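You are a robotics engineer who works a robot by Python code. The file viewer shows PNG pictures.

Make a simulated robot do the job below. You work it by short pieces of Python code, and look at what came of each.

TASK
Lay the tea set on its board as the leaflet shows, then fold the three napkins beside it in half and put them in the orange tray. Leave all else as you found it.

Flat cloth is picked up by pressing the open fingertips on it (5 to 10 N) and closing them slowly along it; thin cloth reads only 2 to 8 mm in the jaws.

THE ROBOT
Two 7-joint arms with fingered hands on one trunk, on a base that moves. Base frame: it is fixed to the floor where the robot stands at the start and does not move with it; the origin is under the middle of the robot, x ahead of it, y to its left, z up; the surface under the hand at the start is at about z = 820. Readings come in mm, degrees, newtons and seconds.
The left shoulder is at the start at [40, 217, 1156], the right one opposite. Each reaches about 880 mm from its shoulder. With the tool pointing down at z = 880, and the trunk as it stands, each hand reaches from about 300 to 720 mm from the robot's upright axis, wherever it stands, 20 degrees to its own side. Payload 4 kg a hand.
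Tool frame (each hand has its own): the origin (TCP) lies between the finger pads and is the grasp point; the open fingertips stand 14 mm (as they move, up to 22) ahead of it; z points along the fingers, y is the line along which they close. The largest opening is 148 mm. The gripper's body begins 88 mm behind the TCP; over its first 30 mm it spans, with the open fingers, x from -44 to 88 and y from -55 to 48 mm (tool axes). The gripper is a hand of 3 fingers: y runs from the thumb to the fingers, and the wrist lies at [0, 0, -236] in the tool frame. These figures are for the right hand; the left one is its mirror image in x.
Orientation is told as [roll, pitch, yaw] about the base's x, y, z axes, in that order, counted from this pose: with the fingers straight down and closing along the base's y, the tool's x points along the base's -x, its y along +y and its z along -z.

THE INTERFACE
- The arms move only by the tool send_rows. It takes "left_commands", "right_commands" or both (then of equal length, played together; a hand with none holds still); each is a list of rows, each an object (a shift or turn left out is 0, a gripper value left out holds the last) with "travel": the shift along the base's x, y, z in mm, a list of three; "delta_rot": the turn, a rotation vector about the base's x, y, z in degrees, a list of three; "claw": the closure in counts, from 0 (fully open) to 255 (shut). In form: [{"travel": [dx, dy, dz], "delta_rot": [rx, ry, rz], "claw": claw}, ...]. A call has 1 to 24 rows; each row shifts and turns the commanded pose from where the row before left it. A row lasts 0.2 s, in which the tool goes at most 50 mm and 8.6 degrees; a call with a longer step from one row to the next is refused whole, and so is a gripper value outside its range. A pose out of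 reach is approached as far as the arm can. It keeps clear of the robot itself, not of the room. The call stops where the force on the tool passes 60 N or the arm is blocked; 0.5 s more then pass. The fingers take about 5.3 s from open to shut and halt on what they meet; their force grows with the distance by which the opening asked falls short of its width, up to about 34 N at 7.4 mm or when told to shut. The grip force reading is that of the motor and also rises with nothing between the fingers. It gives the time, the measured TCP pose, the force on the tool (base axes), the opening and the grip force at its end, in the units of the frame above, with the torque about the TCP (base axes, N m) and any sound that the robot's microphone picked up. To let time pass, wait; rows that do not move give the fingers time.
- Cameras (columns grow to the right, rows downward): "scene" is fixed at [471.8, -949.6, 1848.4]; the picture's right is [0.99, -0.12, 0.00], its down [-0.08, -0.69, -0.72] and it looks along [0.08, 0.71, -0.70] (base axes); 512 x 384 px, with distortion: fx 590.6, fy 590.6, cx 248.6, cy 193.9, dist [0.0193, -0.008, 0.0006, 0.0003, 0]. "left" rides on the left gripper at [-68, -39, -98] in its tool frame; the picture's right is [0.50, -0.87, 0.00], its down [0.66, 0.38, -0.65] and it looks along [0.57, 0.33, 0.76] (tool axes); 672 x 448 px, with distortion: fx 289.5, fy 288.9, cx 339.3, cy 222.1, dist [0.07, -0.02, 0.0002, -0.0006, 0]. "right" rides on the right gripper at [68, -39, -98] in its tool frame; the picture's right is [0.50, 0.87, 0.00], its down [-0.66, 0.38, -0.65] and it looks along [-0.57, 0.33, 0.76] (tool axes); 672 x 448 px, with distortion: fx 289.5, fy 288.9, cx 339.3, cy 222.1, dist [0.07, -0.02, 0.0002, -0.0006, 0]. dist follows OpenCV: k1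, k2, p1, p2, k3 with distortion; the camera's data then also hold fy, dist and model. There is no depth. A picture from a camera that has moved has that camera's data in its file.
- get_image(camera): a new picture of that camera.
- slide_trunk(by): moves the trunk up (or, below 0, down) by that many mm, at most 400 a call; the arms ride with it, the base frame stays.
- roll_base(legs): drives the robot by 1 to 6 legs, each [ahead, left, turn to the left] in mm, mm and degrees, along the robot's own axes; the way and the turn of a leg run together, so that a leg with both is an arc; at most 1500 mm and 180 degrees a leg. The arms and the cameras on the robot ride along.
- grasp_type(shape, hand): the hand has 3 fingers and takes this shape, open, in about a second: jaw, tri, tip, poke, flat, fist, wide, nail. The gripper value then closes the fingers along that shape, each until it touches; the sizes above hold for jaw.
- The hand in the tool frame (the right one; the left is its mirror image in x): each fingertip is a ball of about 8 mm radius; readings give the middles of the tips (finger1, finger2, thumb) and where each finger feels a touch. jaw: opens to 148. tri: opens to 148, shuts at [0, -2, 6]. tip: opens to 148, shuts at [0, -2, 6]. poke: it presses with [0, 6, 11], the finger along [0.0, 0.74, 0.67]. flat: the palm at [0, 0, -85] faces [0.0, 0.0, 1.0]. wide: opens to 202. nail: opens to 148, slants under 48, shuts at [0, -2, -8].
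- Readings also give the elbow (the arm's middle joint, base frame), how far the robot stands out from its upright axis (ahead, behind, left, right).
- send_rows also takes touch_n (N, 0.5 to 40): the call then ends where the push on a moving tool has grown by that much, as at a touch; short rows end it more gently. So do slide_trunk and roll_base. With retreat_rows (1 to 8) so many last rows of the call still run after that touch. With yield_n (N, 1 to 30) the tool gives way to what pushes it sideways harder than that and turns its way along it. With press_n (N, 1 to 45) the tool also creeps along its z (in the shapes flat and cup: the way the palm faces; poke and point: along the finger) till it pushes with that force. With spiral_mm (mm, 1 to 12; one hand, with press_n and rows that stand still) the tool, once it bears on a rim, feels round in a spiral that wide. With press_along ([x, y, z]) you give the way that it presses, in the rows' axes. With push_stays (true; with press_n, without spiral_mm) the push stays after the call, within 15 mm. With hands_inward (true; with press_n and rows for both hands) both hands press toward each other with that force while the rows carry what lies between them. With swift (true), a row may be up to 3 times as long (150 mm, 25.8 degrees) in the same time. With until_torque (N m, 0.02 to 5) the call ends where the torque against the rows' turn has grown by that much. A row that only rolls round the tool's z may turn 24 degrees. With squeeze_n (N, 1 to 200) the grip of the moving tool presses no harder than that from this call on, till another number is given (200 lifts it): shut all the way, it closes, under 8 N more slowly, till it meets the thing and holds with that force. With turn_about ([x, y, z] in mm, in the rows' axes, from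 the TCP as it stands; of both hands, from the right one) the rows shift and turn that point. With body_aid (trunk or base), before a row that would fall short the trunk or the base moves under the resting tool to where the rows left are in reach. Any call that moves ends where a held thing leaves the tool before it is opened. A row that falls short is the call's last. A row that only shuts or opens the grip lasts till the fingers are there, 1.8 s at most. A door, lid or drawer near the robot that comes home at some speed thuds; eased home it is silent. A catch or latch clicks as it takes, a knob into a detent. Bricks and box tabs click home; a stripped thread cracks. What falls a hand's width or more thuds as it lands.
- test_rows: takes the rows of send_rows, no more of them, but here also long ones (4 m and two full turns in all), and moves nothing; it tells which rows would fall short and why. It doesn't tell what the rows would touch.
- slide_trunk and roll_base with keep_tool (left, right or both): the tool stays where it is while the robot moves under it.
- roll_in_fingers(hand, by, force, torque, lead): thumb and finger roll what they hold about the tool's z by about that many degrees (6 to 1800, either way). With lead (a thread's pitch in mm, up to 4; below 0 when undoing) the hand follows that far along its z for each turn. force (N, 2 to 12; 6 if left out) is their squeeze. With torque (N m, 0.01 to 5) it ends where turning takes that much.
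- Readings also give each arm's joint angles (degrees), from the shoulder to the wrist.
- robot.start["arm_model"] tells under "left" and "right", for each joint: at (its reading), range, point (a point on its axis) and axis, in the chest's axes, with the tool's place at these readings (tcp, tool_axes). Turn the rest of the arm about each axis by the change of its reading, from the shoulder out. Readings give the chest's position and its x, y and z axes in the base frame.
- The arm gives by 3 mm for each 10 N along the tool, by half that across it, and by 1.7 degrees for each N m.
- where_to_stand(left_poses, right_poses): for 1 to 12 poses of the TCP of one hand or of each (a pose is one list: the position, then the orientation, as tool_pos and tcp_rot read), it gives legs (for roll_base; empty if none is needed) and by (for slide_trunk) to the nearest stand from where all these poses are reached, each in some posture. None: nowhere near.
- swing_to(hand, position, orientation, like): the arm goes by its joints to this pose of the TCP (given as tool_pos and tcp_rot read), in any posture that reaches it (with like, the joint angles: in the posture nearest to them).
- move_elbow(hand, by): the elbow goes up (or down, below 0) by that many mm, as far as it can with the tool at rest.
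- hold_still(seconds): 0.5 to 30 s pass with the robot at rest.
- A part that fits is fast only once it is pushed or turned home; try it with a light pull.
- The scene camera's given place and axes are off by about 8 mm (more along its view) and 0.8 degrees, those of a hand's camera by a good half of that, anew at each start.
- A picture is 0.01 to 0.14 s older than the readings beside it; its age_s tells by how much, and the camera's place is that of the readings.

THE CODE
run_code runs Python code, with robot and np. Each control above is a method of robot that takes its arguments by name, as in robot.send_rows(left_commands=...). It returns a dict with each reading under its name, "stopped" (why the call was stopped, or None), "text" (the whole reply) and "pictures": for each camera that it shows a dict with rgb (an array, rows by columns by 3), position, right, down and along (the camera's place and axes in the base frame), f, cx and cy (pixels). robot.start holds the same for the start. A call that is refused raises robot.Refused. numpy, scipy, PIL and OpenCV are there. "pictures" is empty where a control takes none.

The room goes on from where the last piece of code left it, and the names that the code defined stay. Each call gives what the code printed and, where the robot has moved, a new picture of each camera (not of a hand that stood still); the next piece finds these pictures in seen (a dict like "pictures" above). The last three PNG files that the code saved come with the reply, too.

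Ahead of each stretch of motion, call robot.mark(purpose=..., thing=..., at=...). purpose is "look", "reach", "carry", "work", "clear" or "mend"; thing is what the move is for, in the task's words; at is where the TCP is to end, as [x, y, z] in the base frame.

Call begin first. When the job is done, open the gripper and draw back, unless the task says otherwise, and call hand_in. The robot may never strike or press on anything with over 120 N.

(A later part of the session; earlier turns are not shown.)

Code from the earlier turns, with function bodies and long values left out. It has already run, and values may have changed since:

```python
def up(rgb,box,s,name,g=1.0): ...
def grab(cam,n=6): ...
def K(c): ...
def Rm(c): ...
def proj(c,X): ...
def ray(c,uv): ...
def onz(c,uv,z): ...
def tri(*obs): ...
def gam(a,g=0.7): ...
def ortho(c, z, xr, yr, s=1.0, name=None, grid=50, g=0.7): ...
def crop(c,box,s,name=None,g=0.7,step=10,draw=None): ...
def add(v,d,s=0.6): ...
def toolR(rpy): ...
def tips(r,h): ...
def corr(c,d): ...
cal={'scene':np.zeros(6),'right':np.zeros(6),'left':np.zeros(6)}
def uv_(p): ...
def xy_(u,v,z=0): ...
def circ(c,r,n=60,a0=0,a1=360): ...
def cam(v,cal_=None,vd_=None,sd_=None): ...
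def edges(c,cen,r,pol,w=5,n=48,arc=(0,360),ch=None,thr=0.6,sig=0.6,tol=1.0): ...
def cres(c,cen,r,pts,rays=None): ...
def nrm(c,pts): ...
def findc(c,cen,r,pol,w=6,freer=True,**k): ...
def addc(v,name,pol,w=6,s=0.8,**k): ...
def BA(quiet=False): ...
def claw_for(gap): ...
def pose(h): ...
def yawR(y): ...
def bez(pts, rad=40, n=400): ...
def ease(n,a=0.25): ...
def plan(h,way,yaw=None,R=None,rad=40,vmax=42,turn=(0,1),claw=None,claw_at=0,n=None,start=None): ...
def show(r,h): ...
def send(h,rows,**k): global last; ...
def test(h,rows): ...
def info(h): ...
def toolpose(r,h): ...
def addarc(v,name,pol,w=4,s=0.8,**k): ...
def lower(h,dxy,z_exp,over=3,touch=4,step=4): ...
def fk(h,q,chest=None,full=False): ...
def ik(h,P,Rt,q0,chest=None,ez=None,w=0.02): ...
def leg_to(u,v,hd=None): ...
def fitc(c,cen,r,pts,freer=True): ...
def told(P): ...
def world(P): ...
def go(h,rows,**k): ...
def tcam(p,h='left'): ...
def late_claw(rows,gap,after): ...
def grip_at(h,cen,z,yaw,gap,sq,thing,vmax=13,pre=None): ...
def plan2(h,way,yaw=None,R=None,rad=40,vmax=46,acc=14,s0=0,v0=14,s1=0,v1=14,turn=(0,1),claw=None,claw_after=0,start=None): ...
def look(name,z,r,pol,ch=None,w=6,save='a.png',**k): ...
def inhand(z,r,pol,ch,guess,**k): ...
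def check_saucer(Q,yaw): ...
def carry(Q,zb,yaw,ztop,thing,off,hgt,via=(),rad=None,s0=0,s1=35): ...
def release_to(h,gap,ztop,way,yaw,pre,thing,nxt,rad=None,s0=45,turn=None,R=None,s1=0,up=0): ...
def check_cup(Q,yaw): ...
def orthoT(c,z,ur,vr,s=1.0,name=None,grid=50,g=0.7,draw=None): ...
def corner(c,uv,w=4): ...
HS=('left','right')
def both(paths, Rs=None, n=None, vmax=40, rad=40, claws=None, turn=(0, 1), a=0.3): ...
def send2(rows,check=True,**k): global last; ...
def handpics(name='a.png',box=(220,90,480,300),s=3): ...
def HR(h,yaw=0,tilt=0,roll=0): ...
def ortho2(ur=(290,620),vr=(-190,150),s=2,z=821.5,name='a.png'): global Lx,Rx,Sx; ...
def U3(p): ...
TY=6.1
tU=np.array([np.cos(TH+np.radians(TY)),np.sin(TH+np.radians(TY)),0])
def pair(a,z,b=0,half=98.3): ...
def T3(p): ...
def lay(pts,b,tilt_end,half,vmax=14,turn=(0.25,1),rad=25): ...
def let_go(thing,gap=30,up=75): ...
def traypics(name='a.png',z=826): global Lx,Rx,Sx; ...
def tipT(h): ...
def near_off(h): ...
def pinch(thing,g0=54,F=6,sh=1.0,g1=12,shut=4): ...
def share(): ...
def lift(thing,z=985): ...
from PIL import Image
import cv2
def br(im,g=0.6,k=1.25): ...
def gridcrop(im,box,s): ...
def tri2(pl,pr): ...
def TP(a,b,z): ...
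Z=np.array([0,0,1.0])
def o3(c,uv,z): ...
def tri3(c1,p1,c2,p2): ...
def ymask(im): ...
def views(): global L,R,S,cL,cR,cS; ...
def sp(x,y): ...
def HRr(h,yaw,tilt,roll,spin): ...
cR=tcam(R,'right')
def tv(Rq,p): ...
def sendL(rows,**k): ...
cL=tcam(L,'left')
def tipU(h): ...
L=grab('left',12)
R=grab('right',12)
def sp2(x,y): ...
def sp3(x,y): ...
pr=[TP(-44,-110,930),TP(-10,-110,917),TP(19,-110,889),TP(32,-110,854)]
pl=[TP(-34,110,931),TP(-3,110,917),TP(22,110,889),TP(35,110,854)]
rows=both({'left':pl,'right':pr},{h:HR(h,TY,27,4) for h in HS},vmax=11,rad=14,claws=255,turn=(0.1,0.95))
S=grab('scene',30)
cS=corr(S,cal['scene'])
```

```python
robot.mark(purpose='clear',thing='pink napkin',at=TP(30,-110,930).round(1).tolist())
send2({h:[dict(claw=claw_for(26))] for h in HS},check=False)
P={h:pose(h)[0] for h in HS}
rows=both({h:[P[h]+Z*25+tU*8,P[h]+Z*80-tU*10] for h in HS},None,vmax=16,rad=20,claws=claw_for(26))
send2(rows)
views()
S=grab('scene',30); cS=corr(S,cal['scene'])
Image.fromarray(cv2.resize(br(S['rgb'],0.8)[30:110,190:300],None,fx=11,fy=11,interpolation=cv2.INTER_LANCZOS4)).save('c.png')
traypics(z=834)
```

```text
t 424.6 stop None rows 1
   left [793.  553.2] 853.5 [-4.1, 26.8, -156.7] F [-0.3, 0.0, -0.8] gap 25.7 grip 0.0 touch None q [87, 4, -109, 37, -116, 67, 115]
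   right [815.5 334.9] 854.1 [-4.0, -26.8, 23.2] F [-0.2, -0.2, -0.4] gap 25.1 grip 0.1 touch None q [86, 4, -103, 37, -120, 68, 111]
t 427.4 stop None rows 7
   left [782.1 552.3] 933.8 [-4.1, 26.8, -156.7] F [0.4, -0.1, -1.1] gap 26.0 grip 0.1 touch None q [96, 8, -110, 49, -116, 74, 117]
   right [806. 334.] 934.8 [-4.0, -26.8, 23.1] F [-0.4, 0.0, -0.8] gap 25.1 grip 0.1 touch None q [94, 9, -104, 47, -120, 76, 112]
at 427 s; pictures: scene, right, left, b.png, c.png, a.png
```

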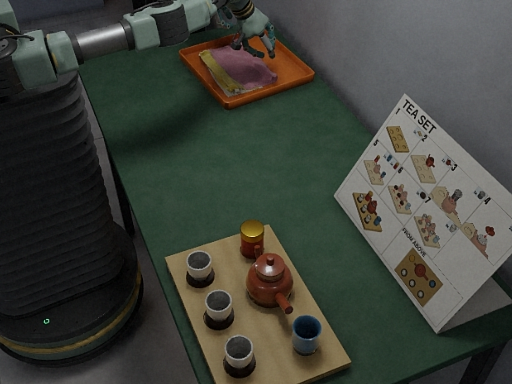

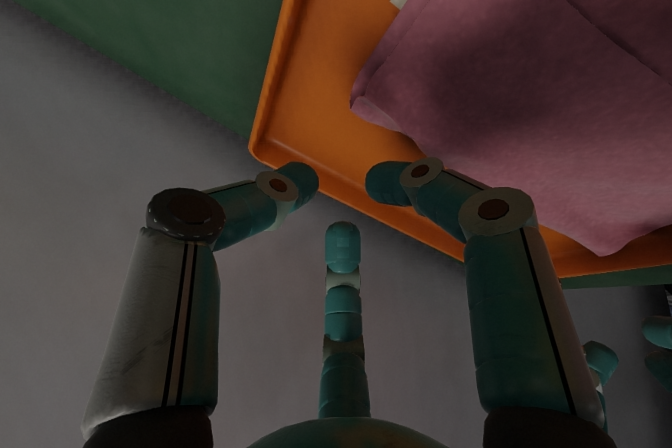

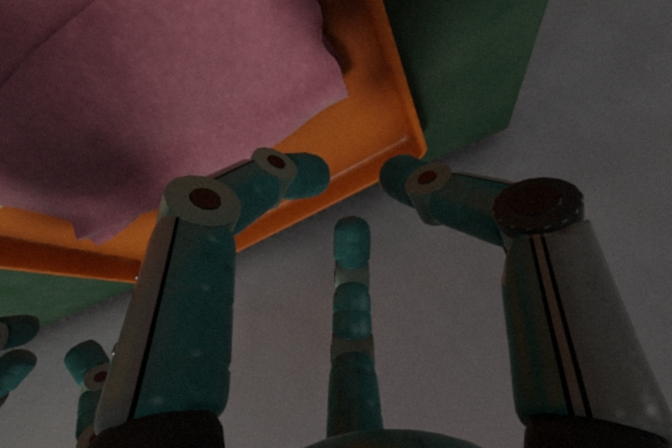

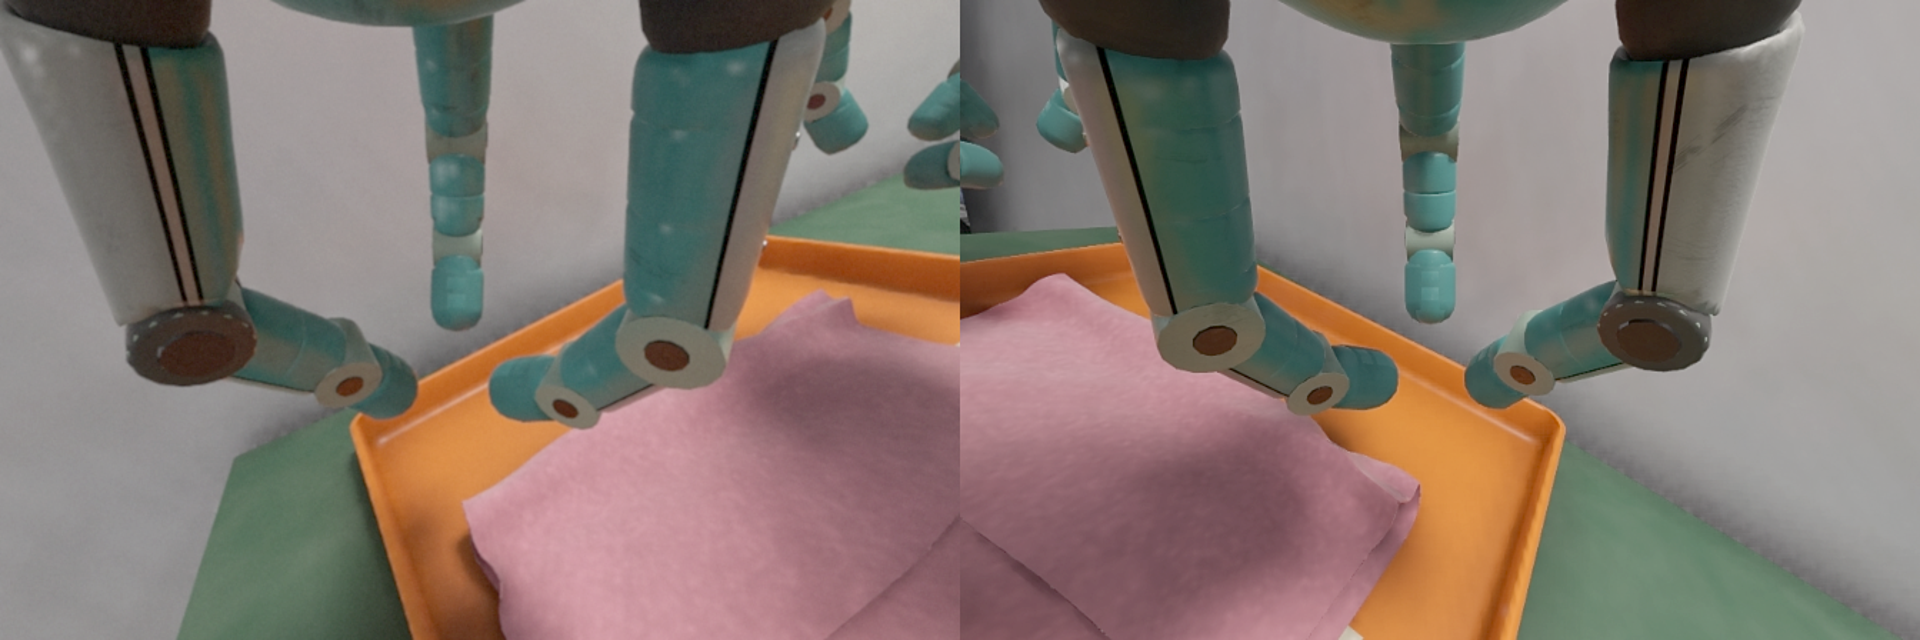

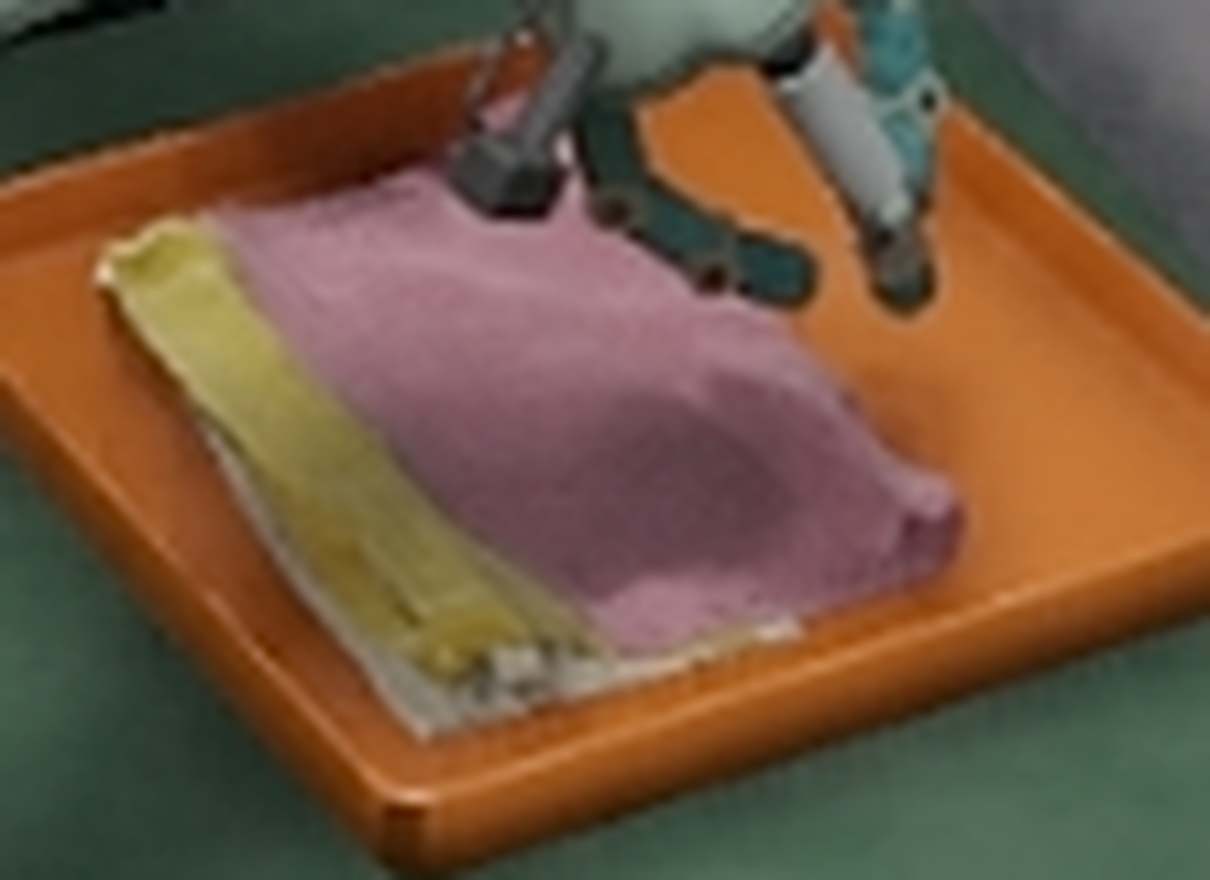

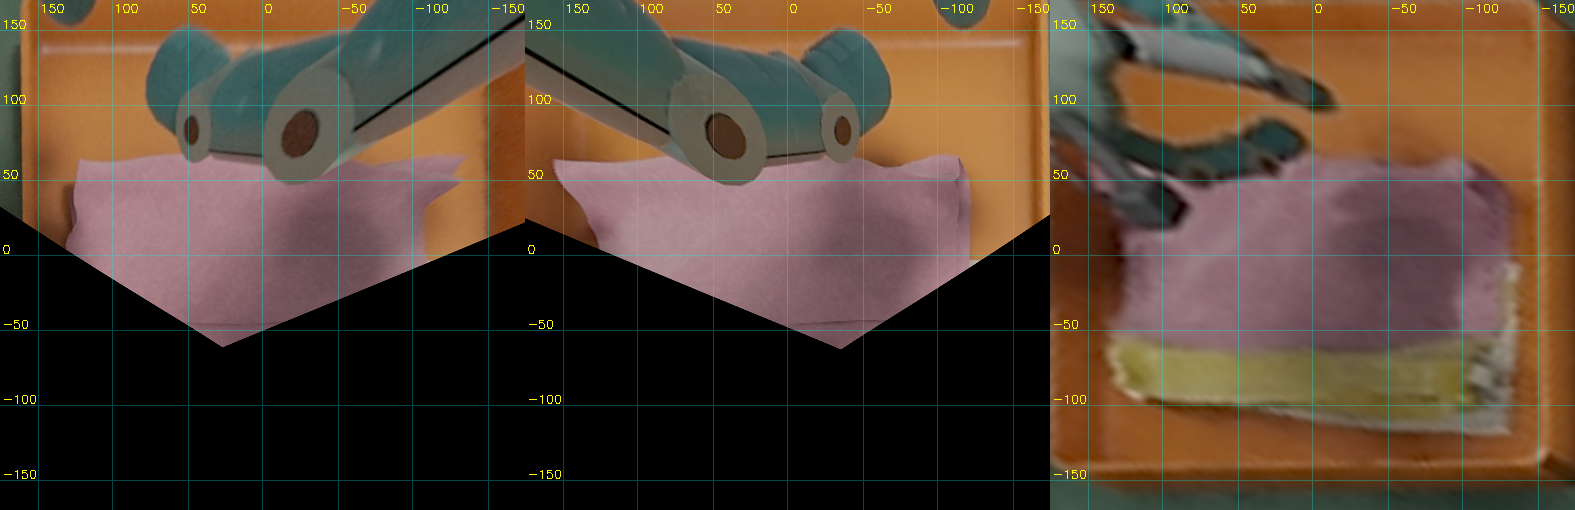

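```python
tg=pair(-215,1000,0,145)
robot.mark(purpose='clear',thing='napkins',at=tg['right'].round(1).tolist())
P={h:pose(h)[0] for h in HS}
rows=both({h:[P[h]+Z*45-tU*50,tg[h]] for h in HS},{h:HR(h,TY,12,0) for h in HS},vmax=24,rad=50,claws=0)
send2(rows)
views()
S=grab('scene',30); cS=corr(S,cal['scene'])
Image.fromarray(cv2.resize(br(S['rgb'],0.8)[20:115,172:322],None,fx=9,fy=9,interpolation=cv2.INTER_LANCZOS4)).save('c.png')
traypics(z=836)
```

```text
t 431.7 stop None rows 14
   left [541.2 561.4] 1000.1 [0.1, 12.0, -156.9] F [0.1, -0.1, 0.0] gap 147.6 grip 0.0 touch None q [114, 32, -108, 108, -111, 90, 138]
   right [571.4 272.3] 999.6 [-0.1, -11.9, 23.3] F [-0.3, 0.4, -0.6] gap 146.3 grip 0.2 touch None q [110, 35, -104, 108, -115, 95, 132]
at 432 s; pictures: scene, right, left, b.png, c.png, a.png
```

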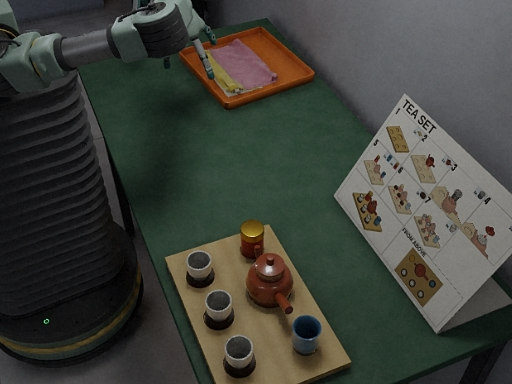

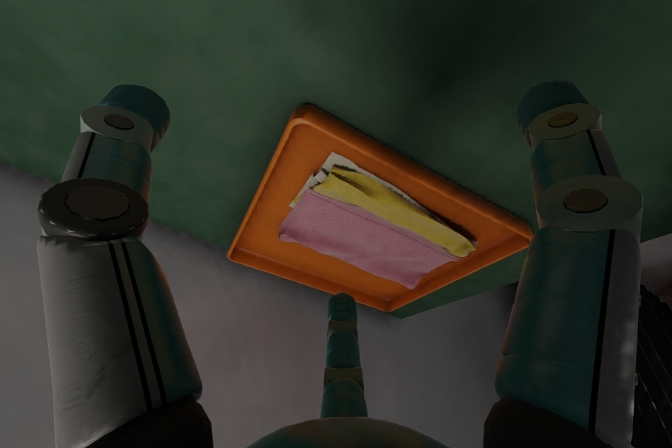

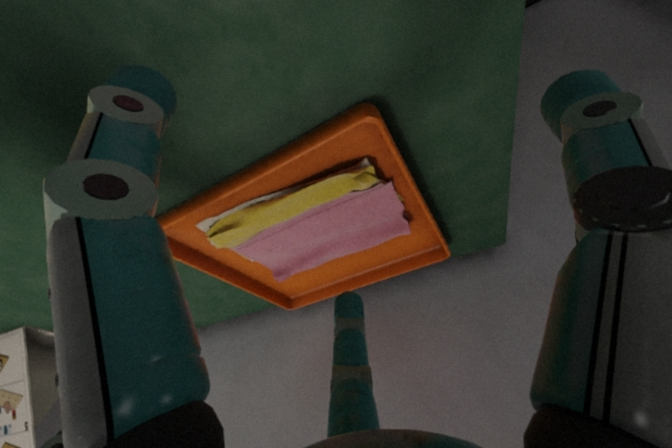

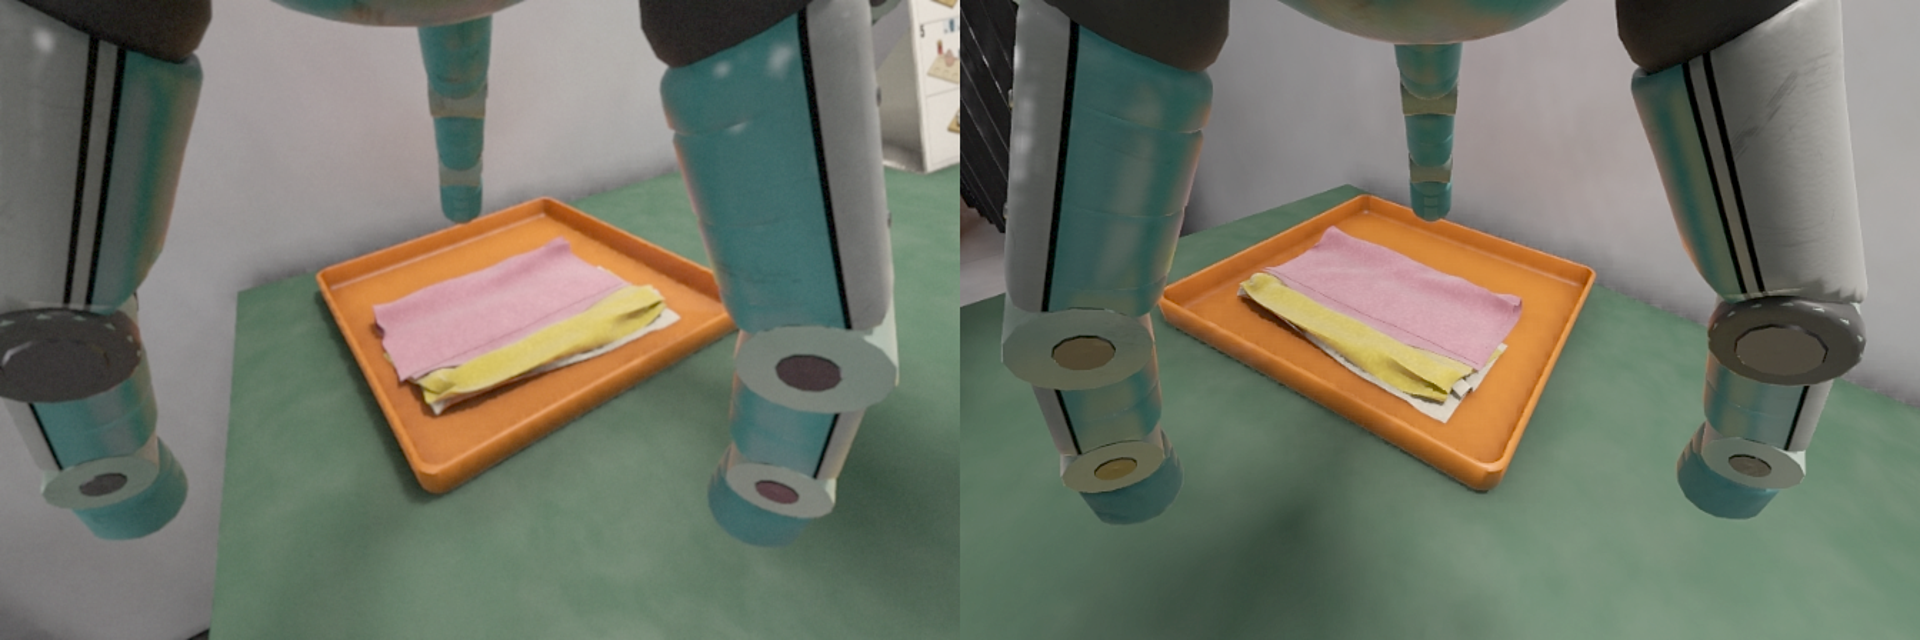

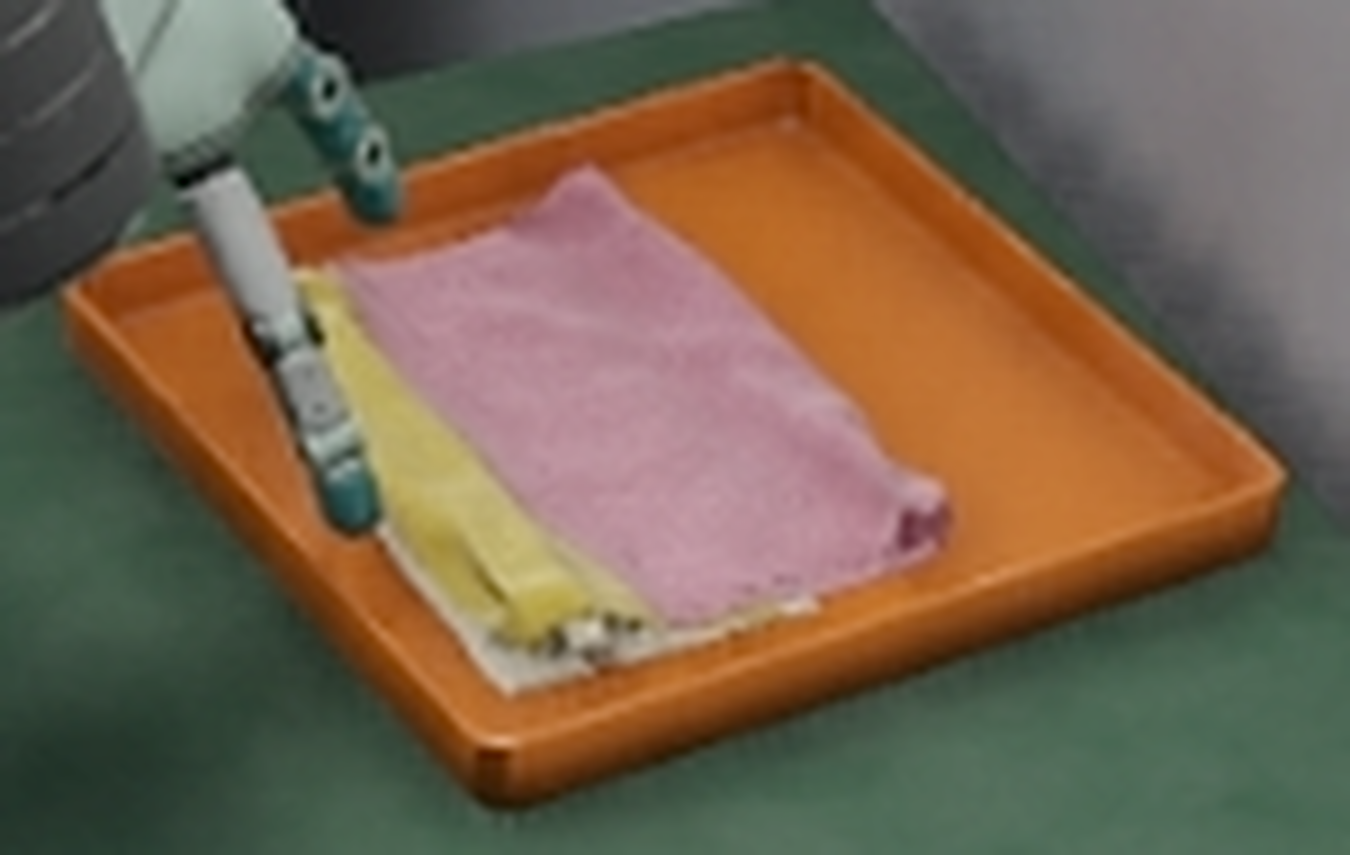

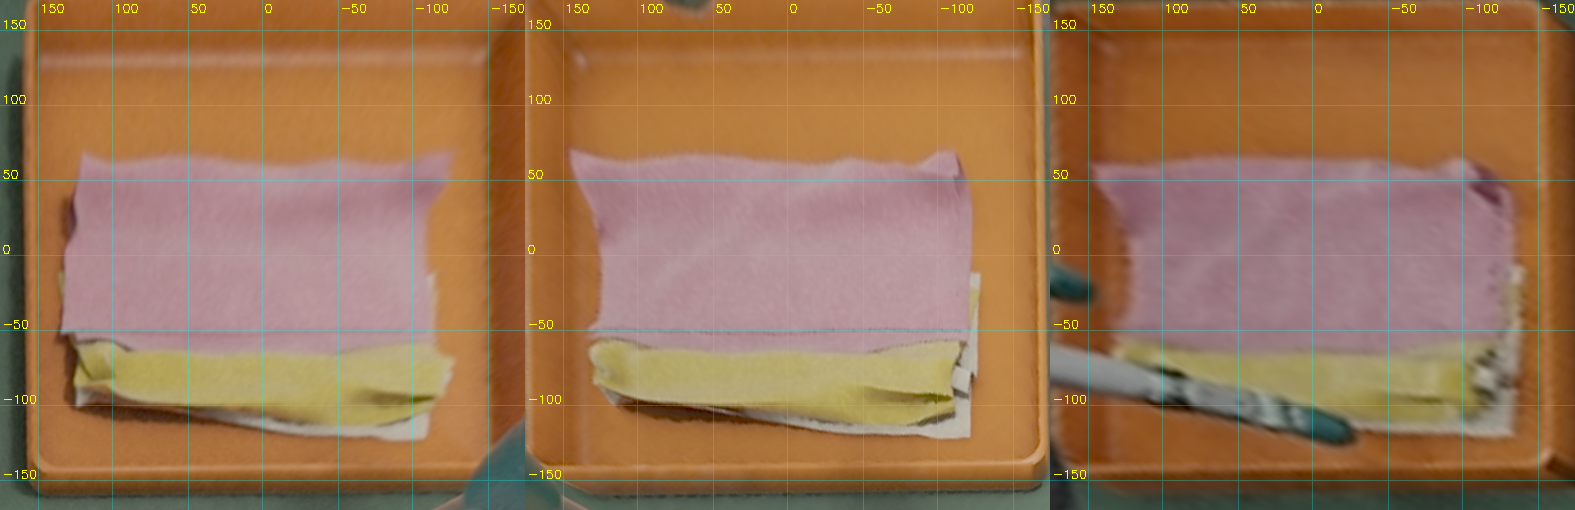

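```python
S=grab('scene',30)
s0=np.asarray(robot.start['pictures']['scene']['rgb'])
Image.fromarray(np.hstack([cv2.resize(br(s0,0.8,1.1),None,fx=1.8,fy=1.8,interpolation=cv2.INTER_CUBIC),cv2.resize(br(S['rgb'],0.8,1.1),None,fx=1.8,fy=1.8,interpolation=cv2.INTER_CUBIC)])).save('a.png')
Image.fromarray(cv2.resize(br(S['rgb'],0.8,1.1)[90:384,150:512],None,fx=4,fy=4,interpolation=cv2.INTER_LANCZOS4)).save('b.png')
```

```text
at 432 s; pictures: a.png, b.png
```

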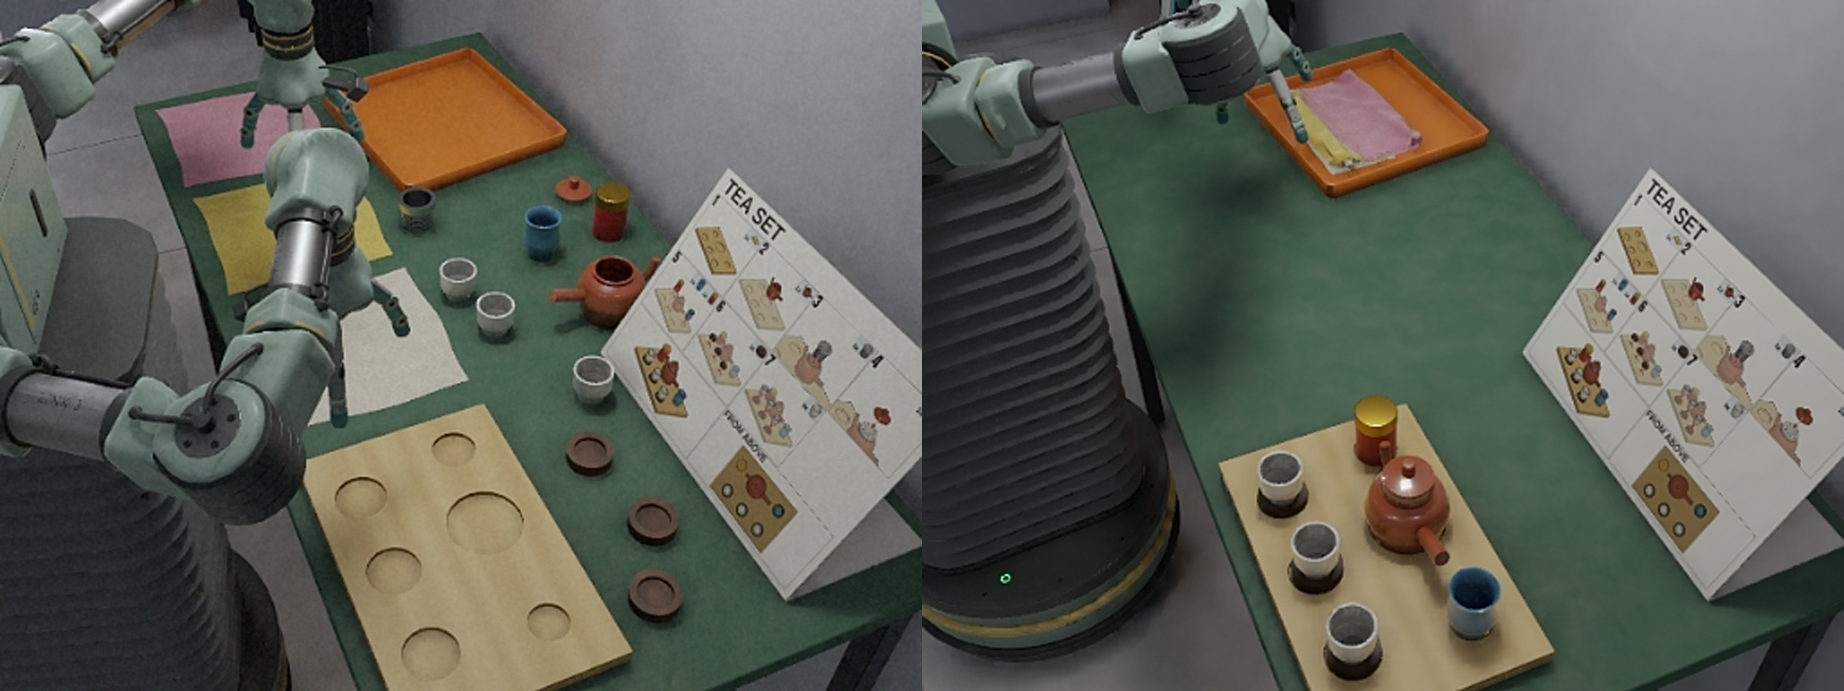

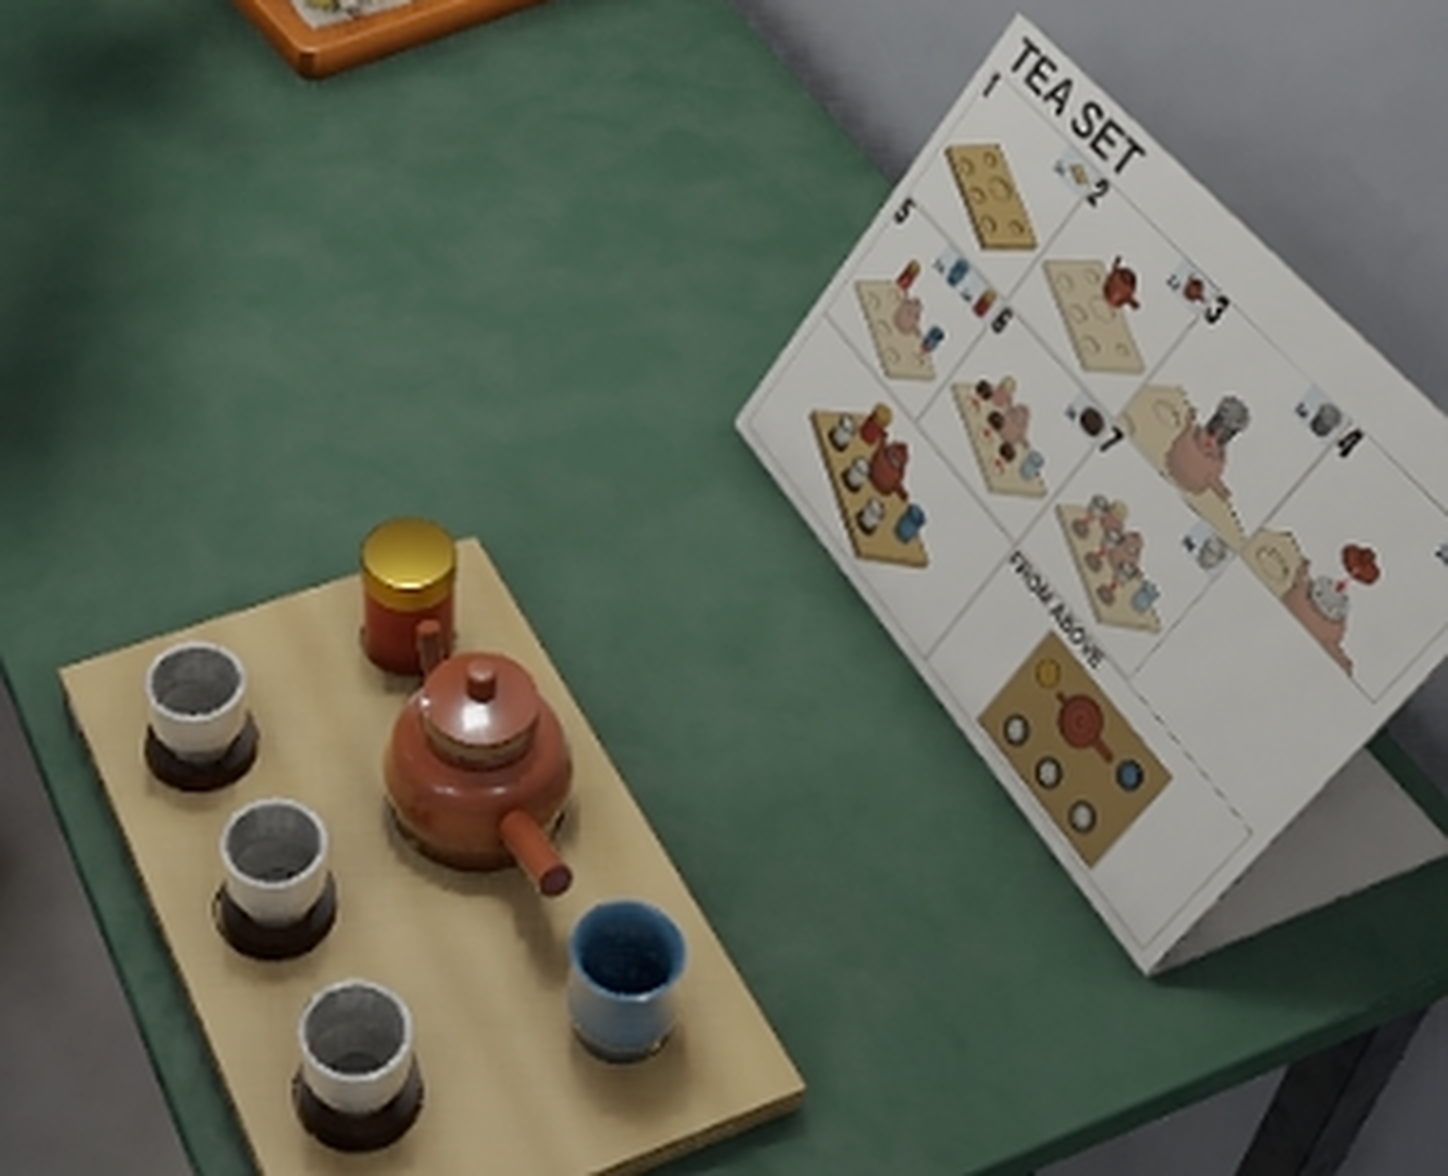

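Request:
hand_in()

```text
Handed in.
```

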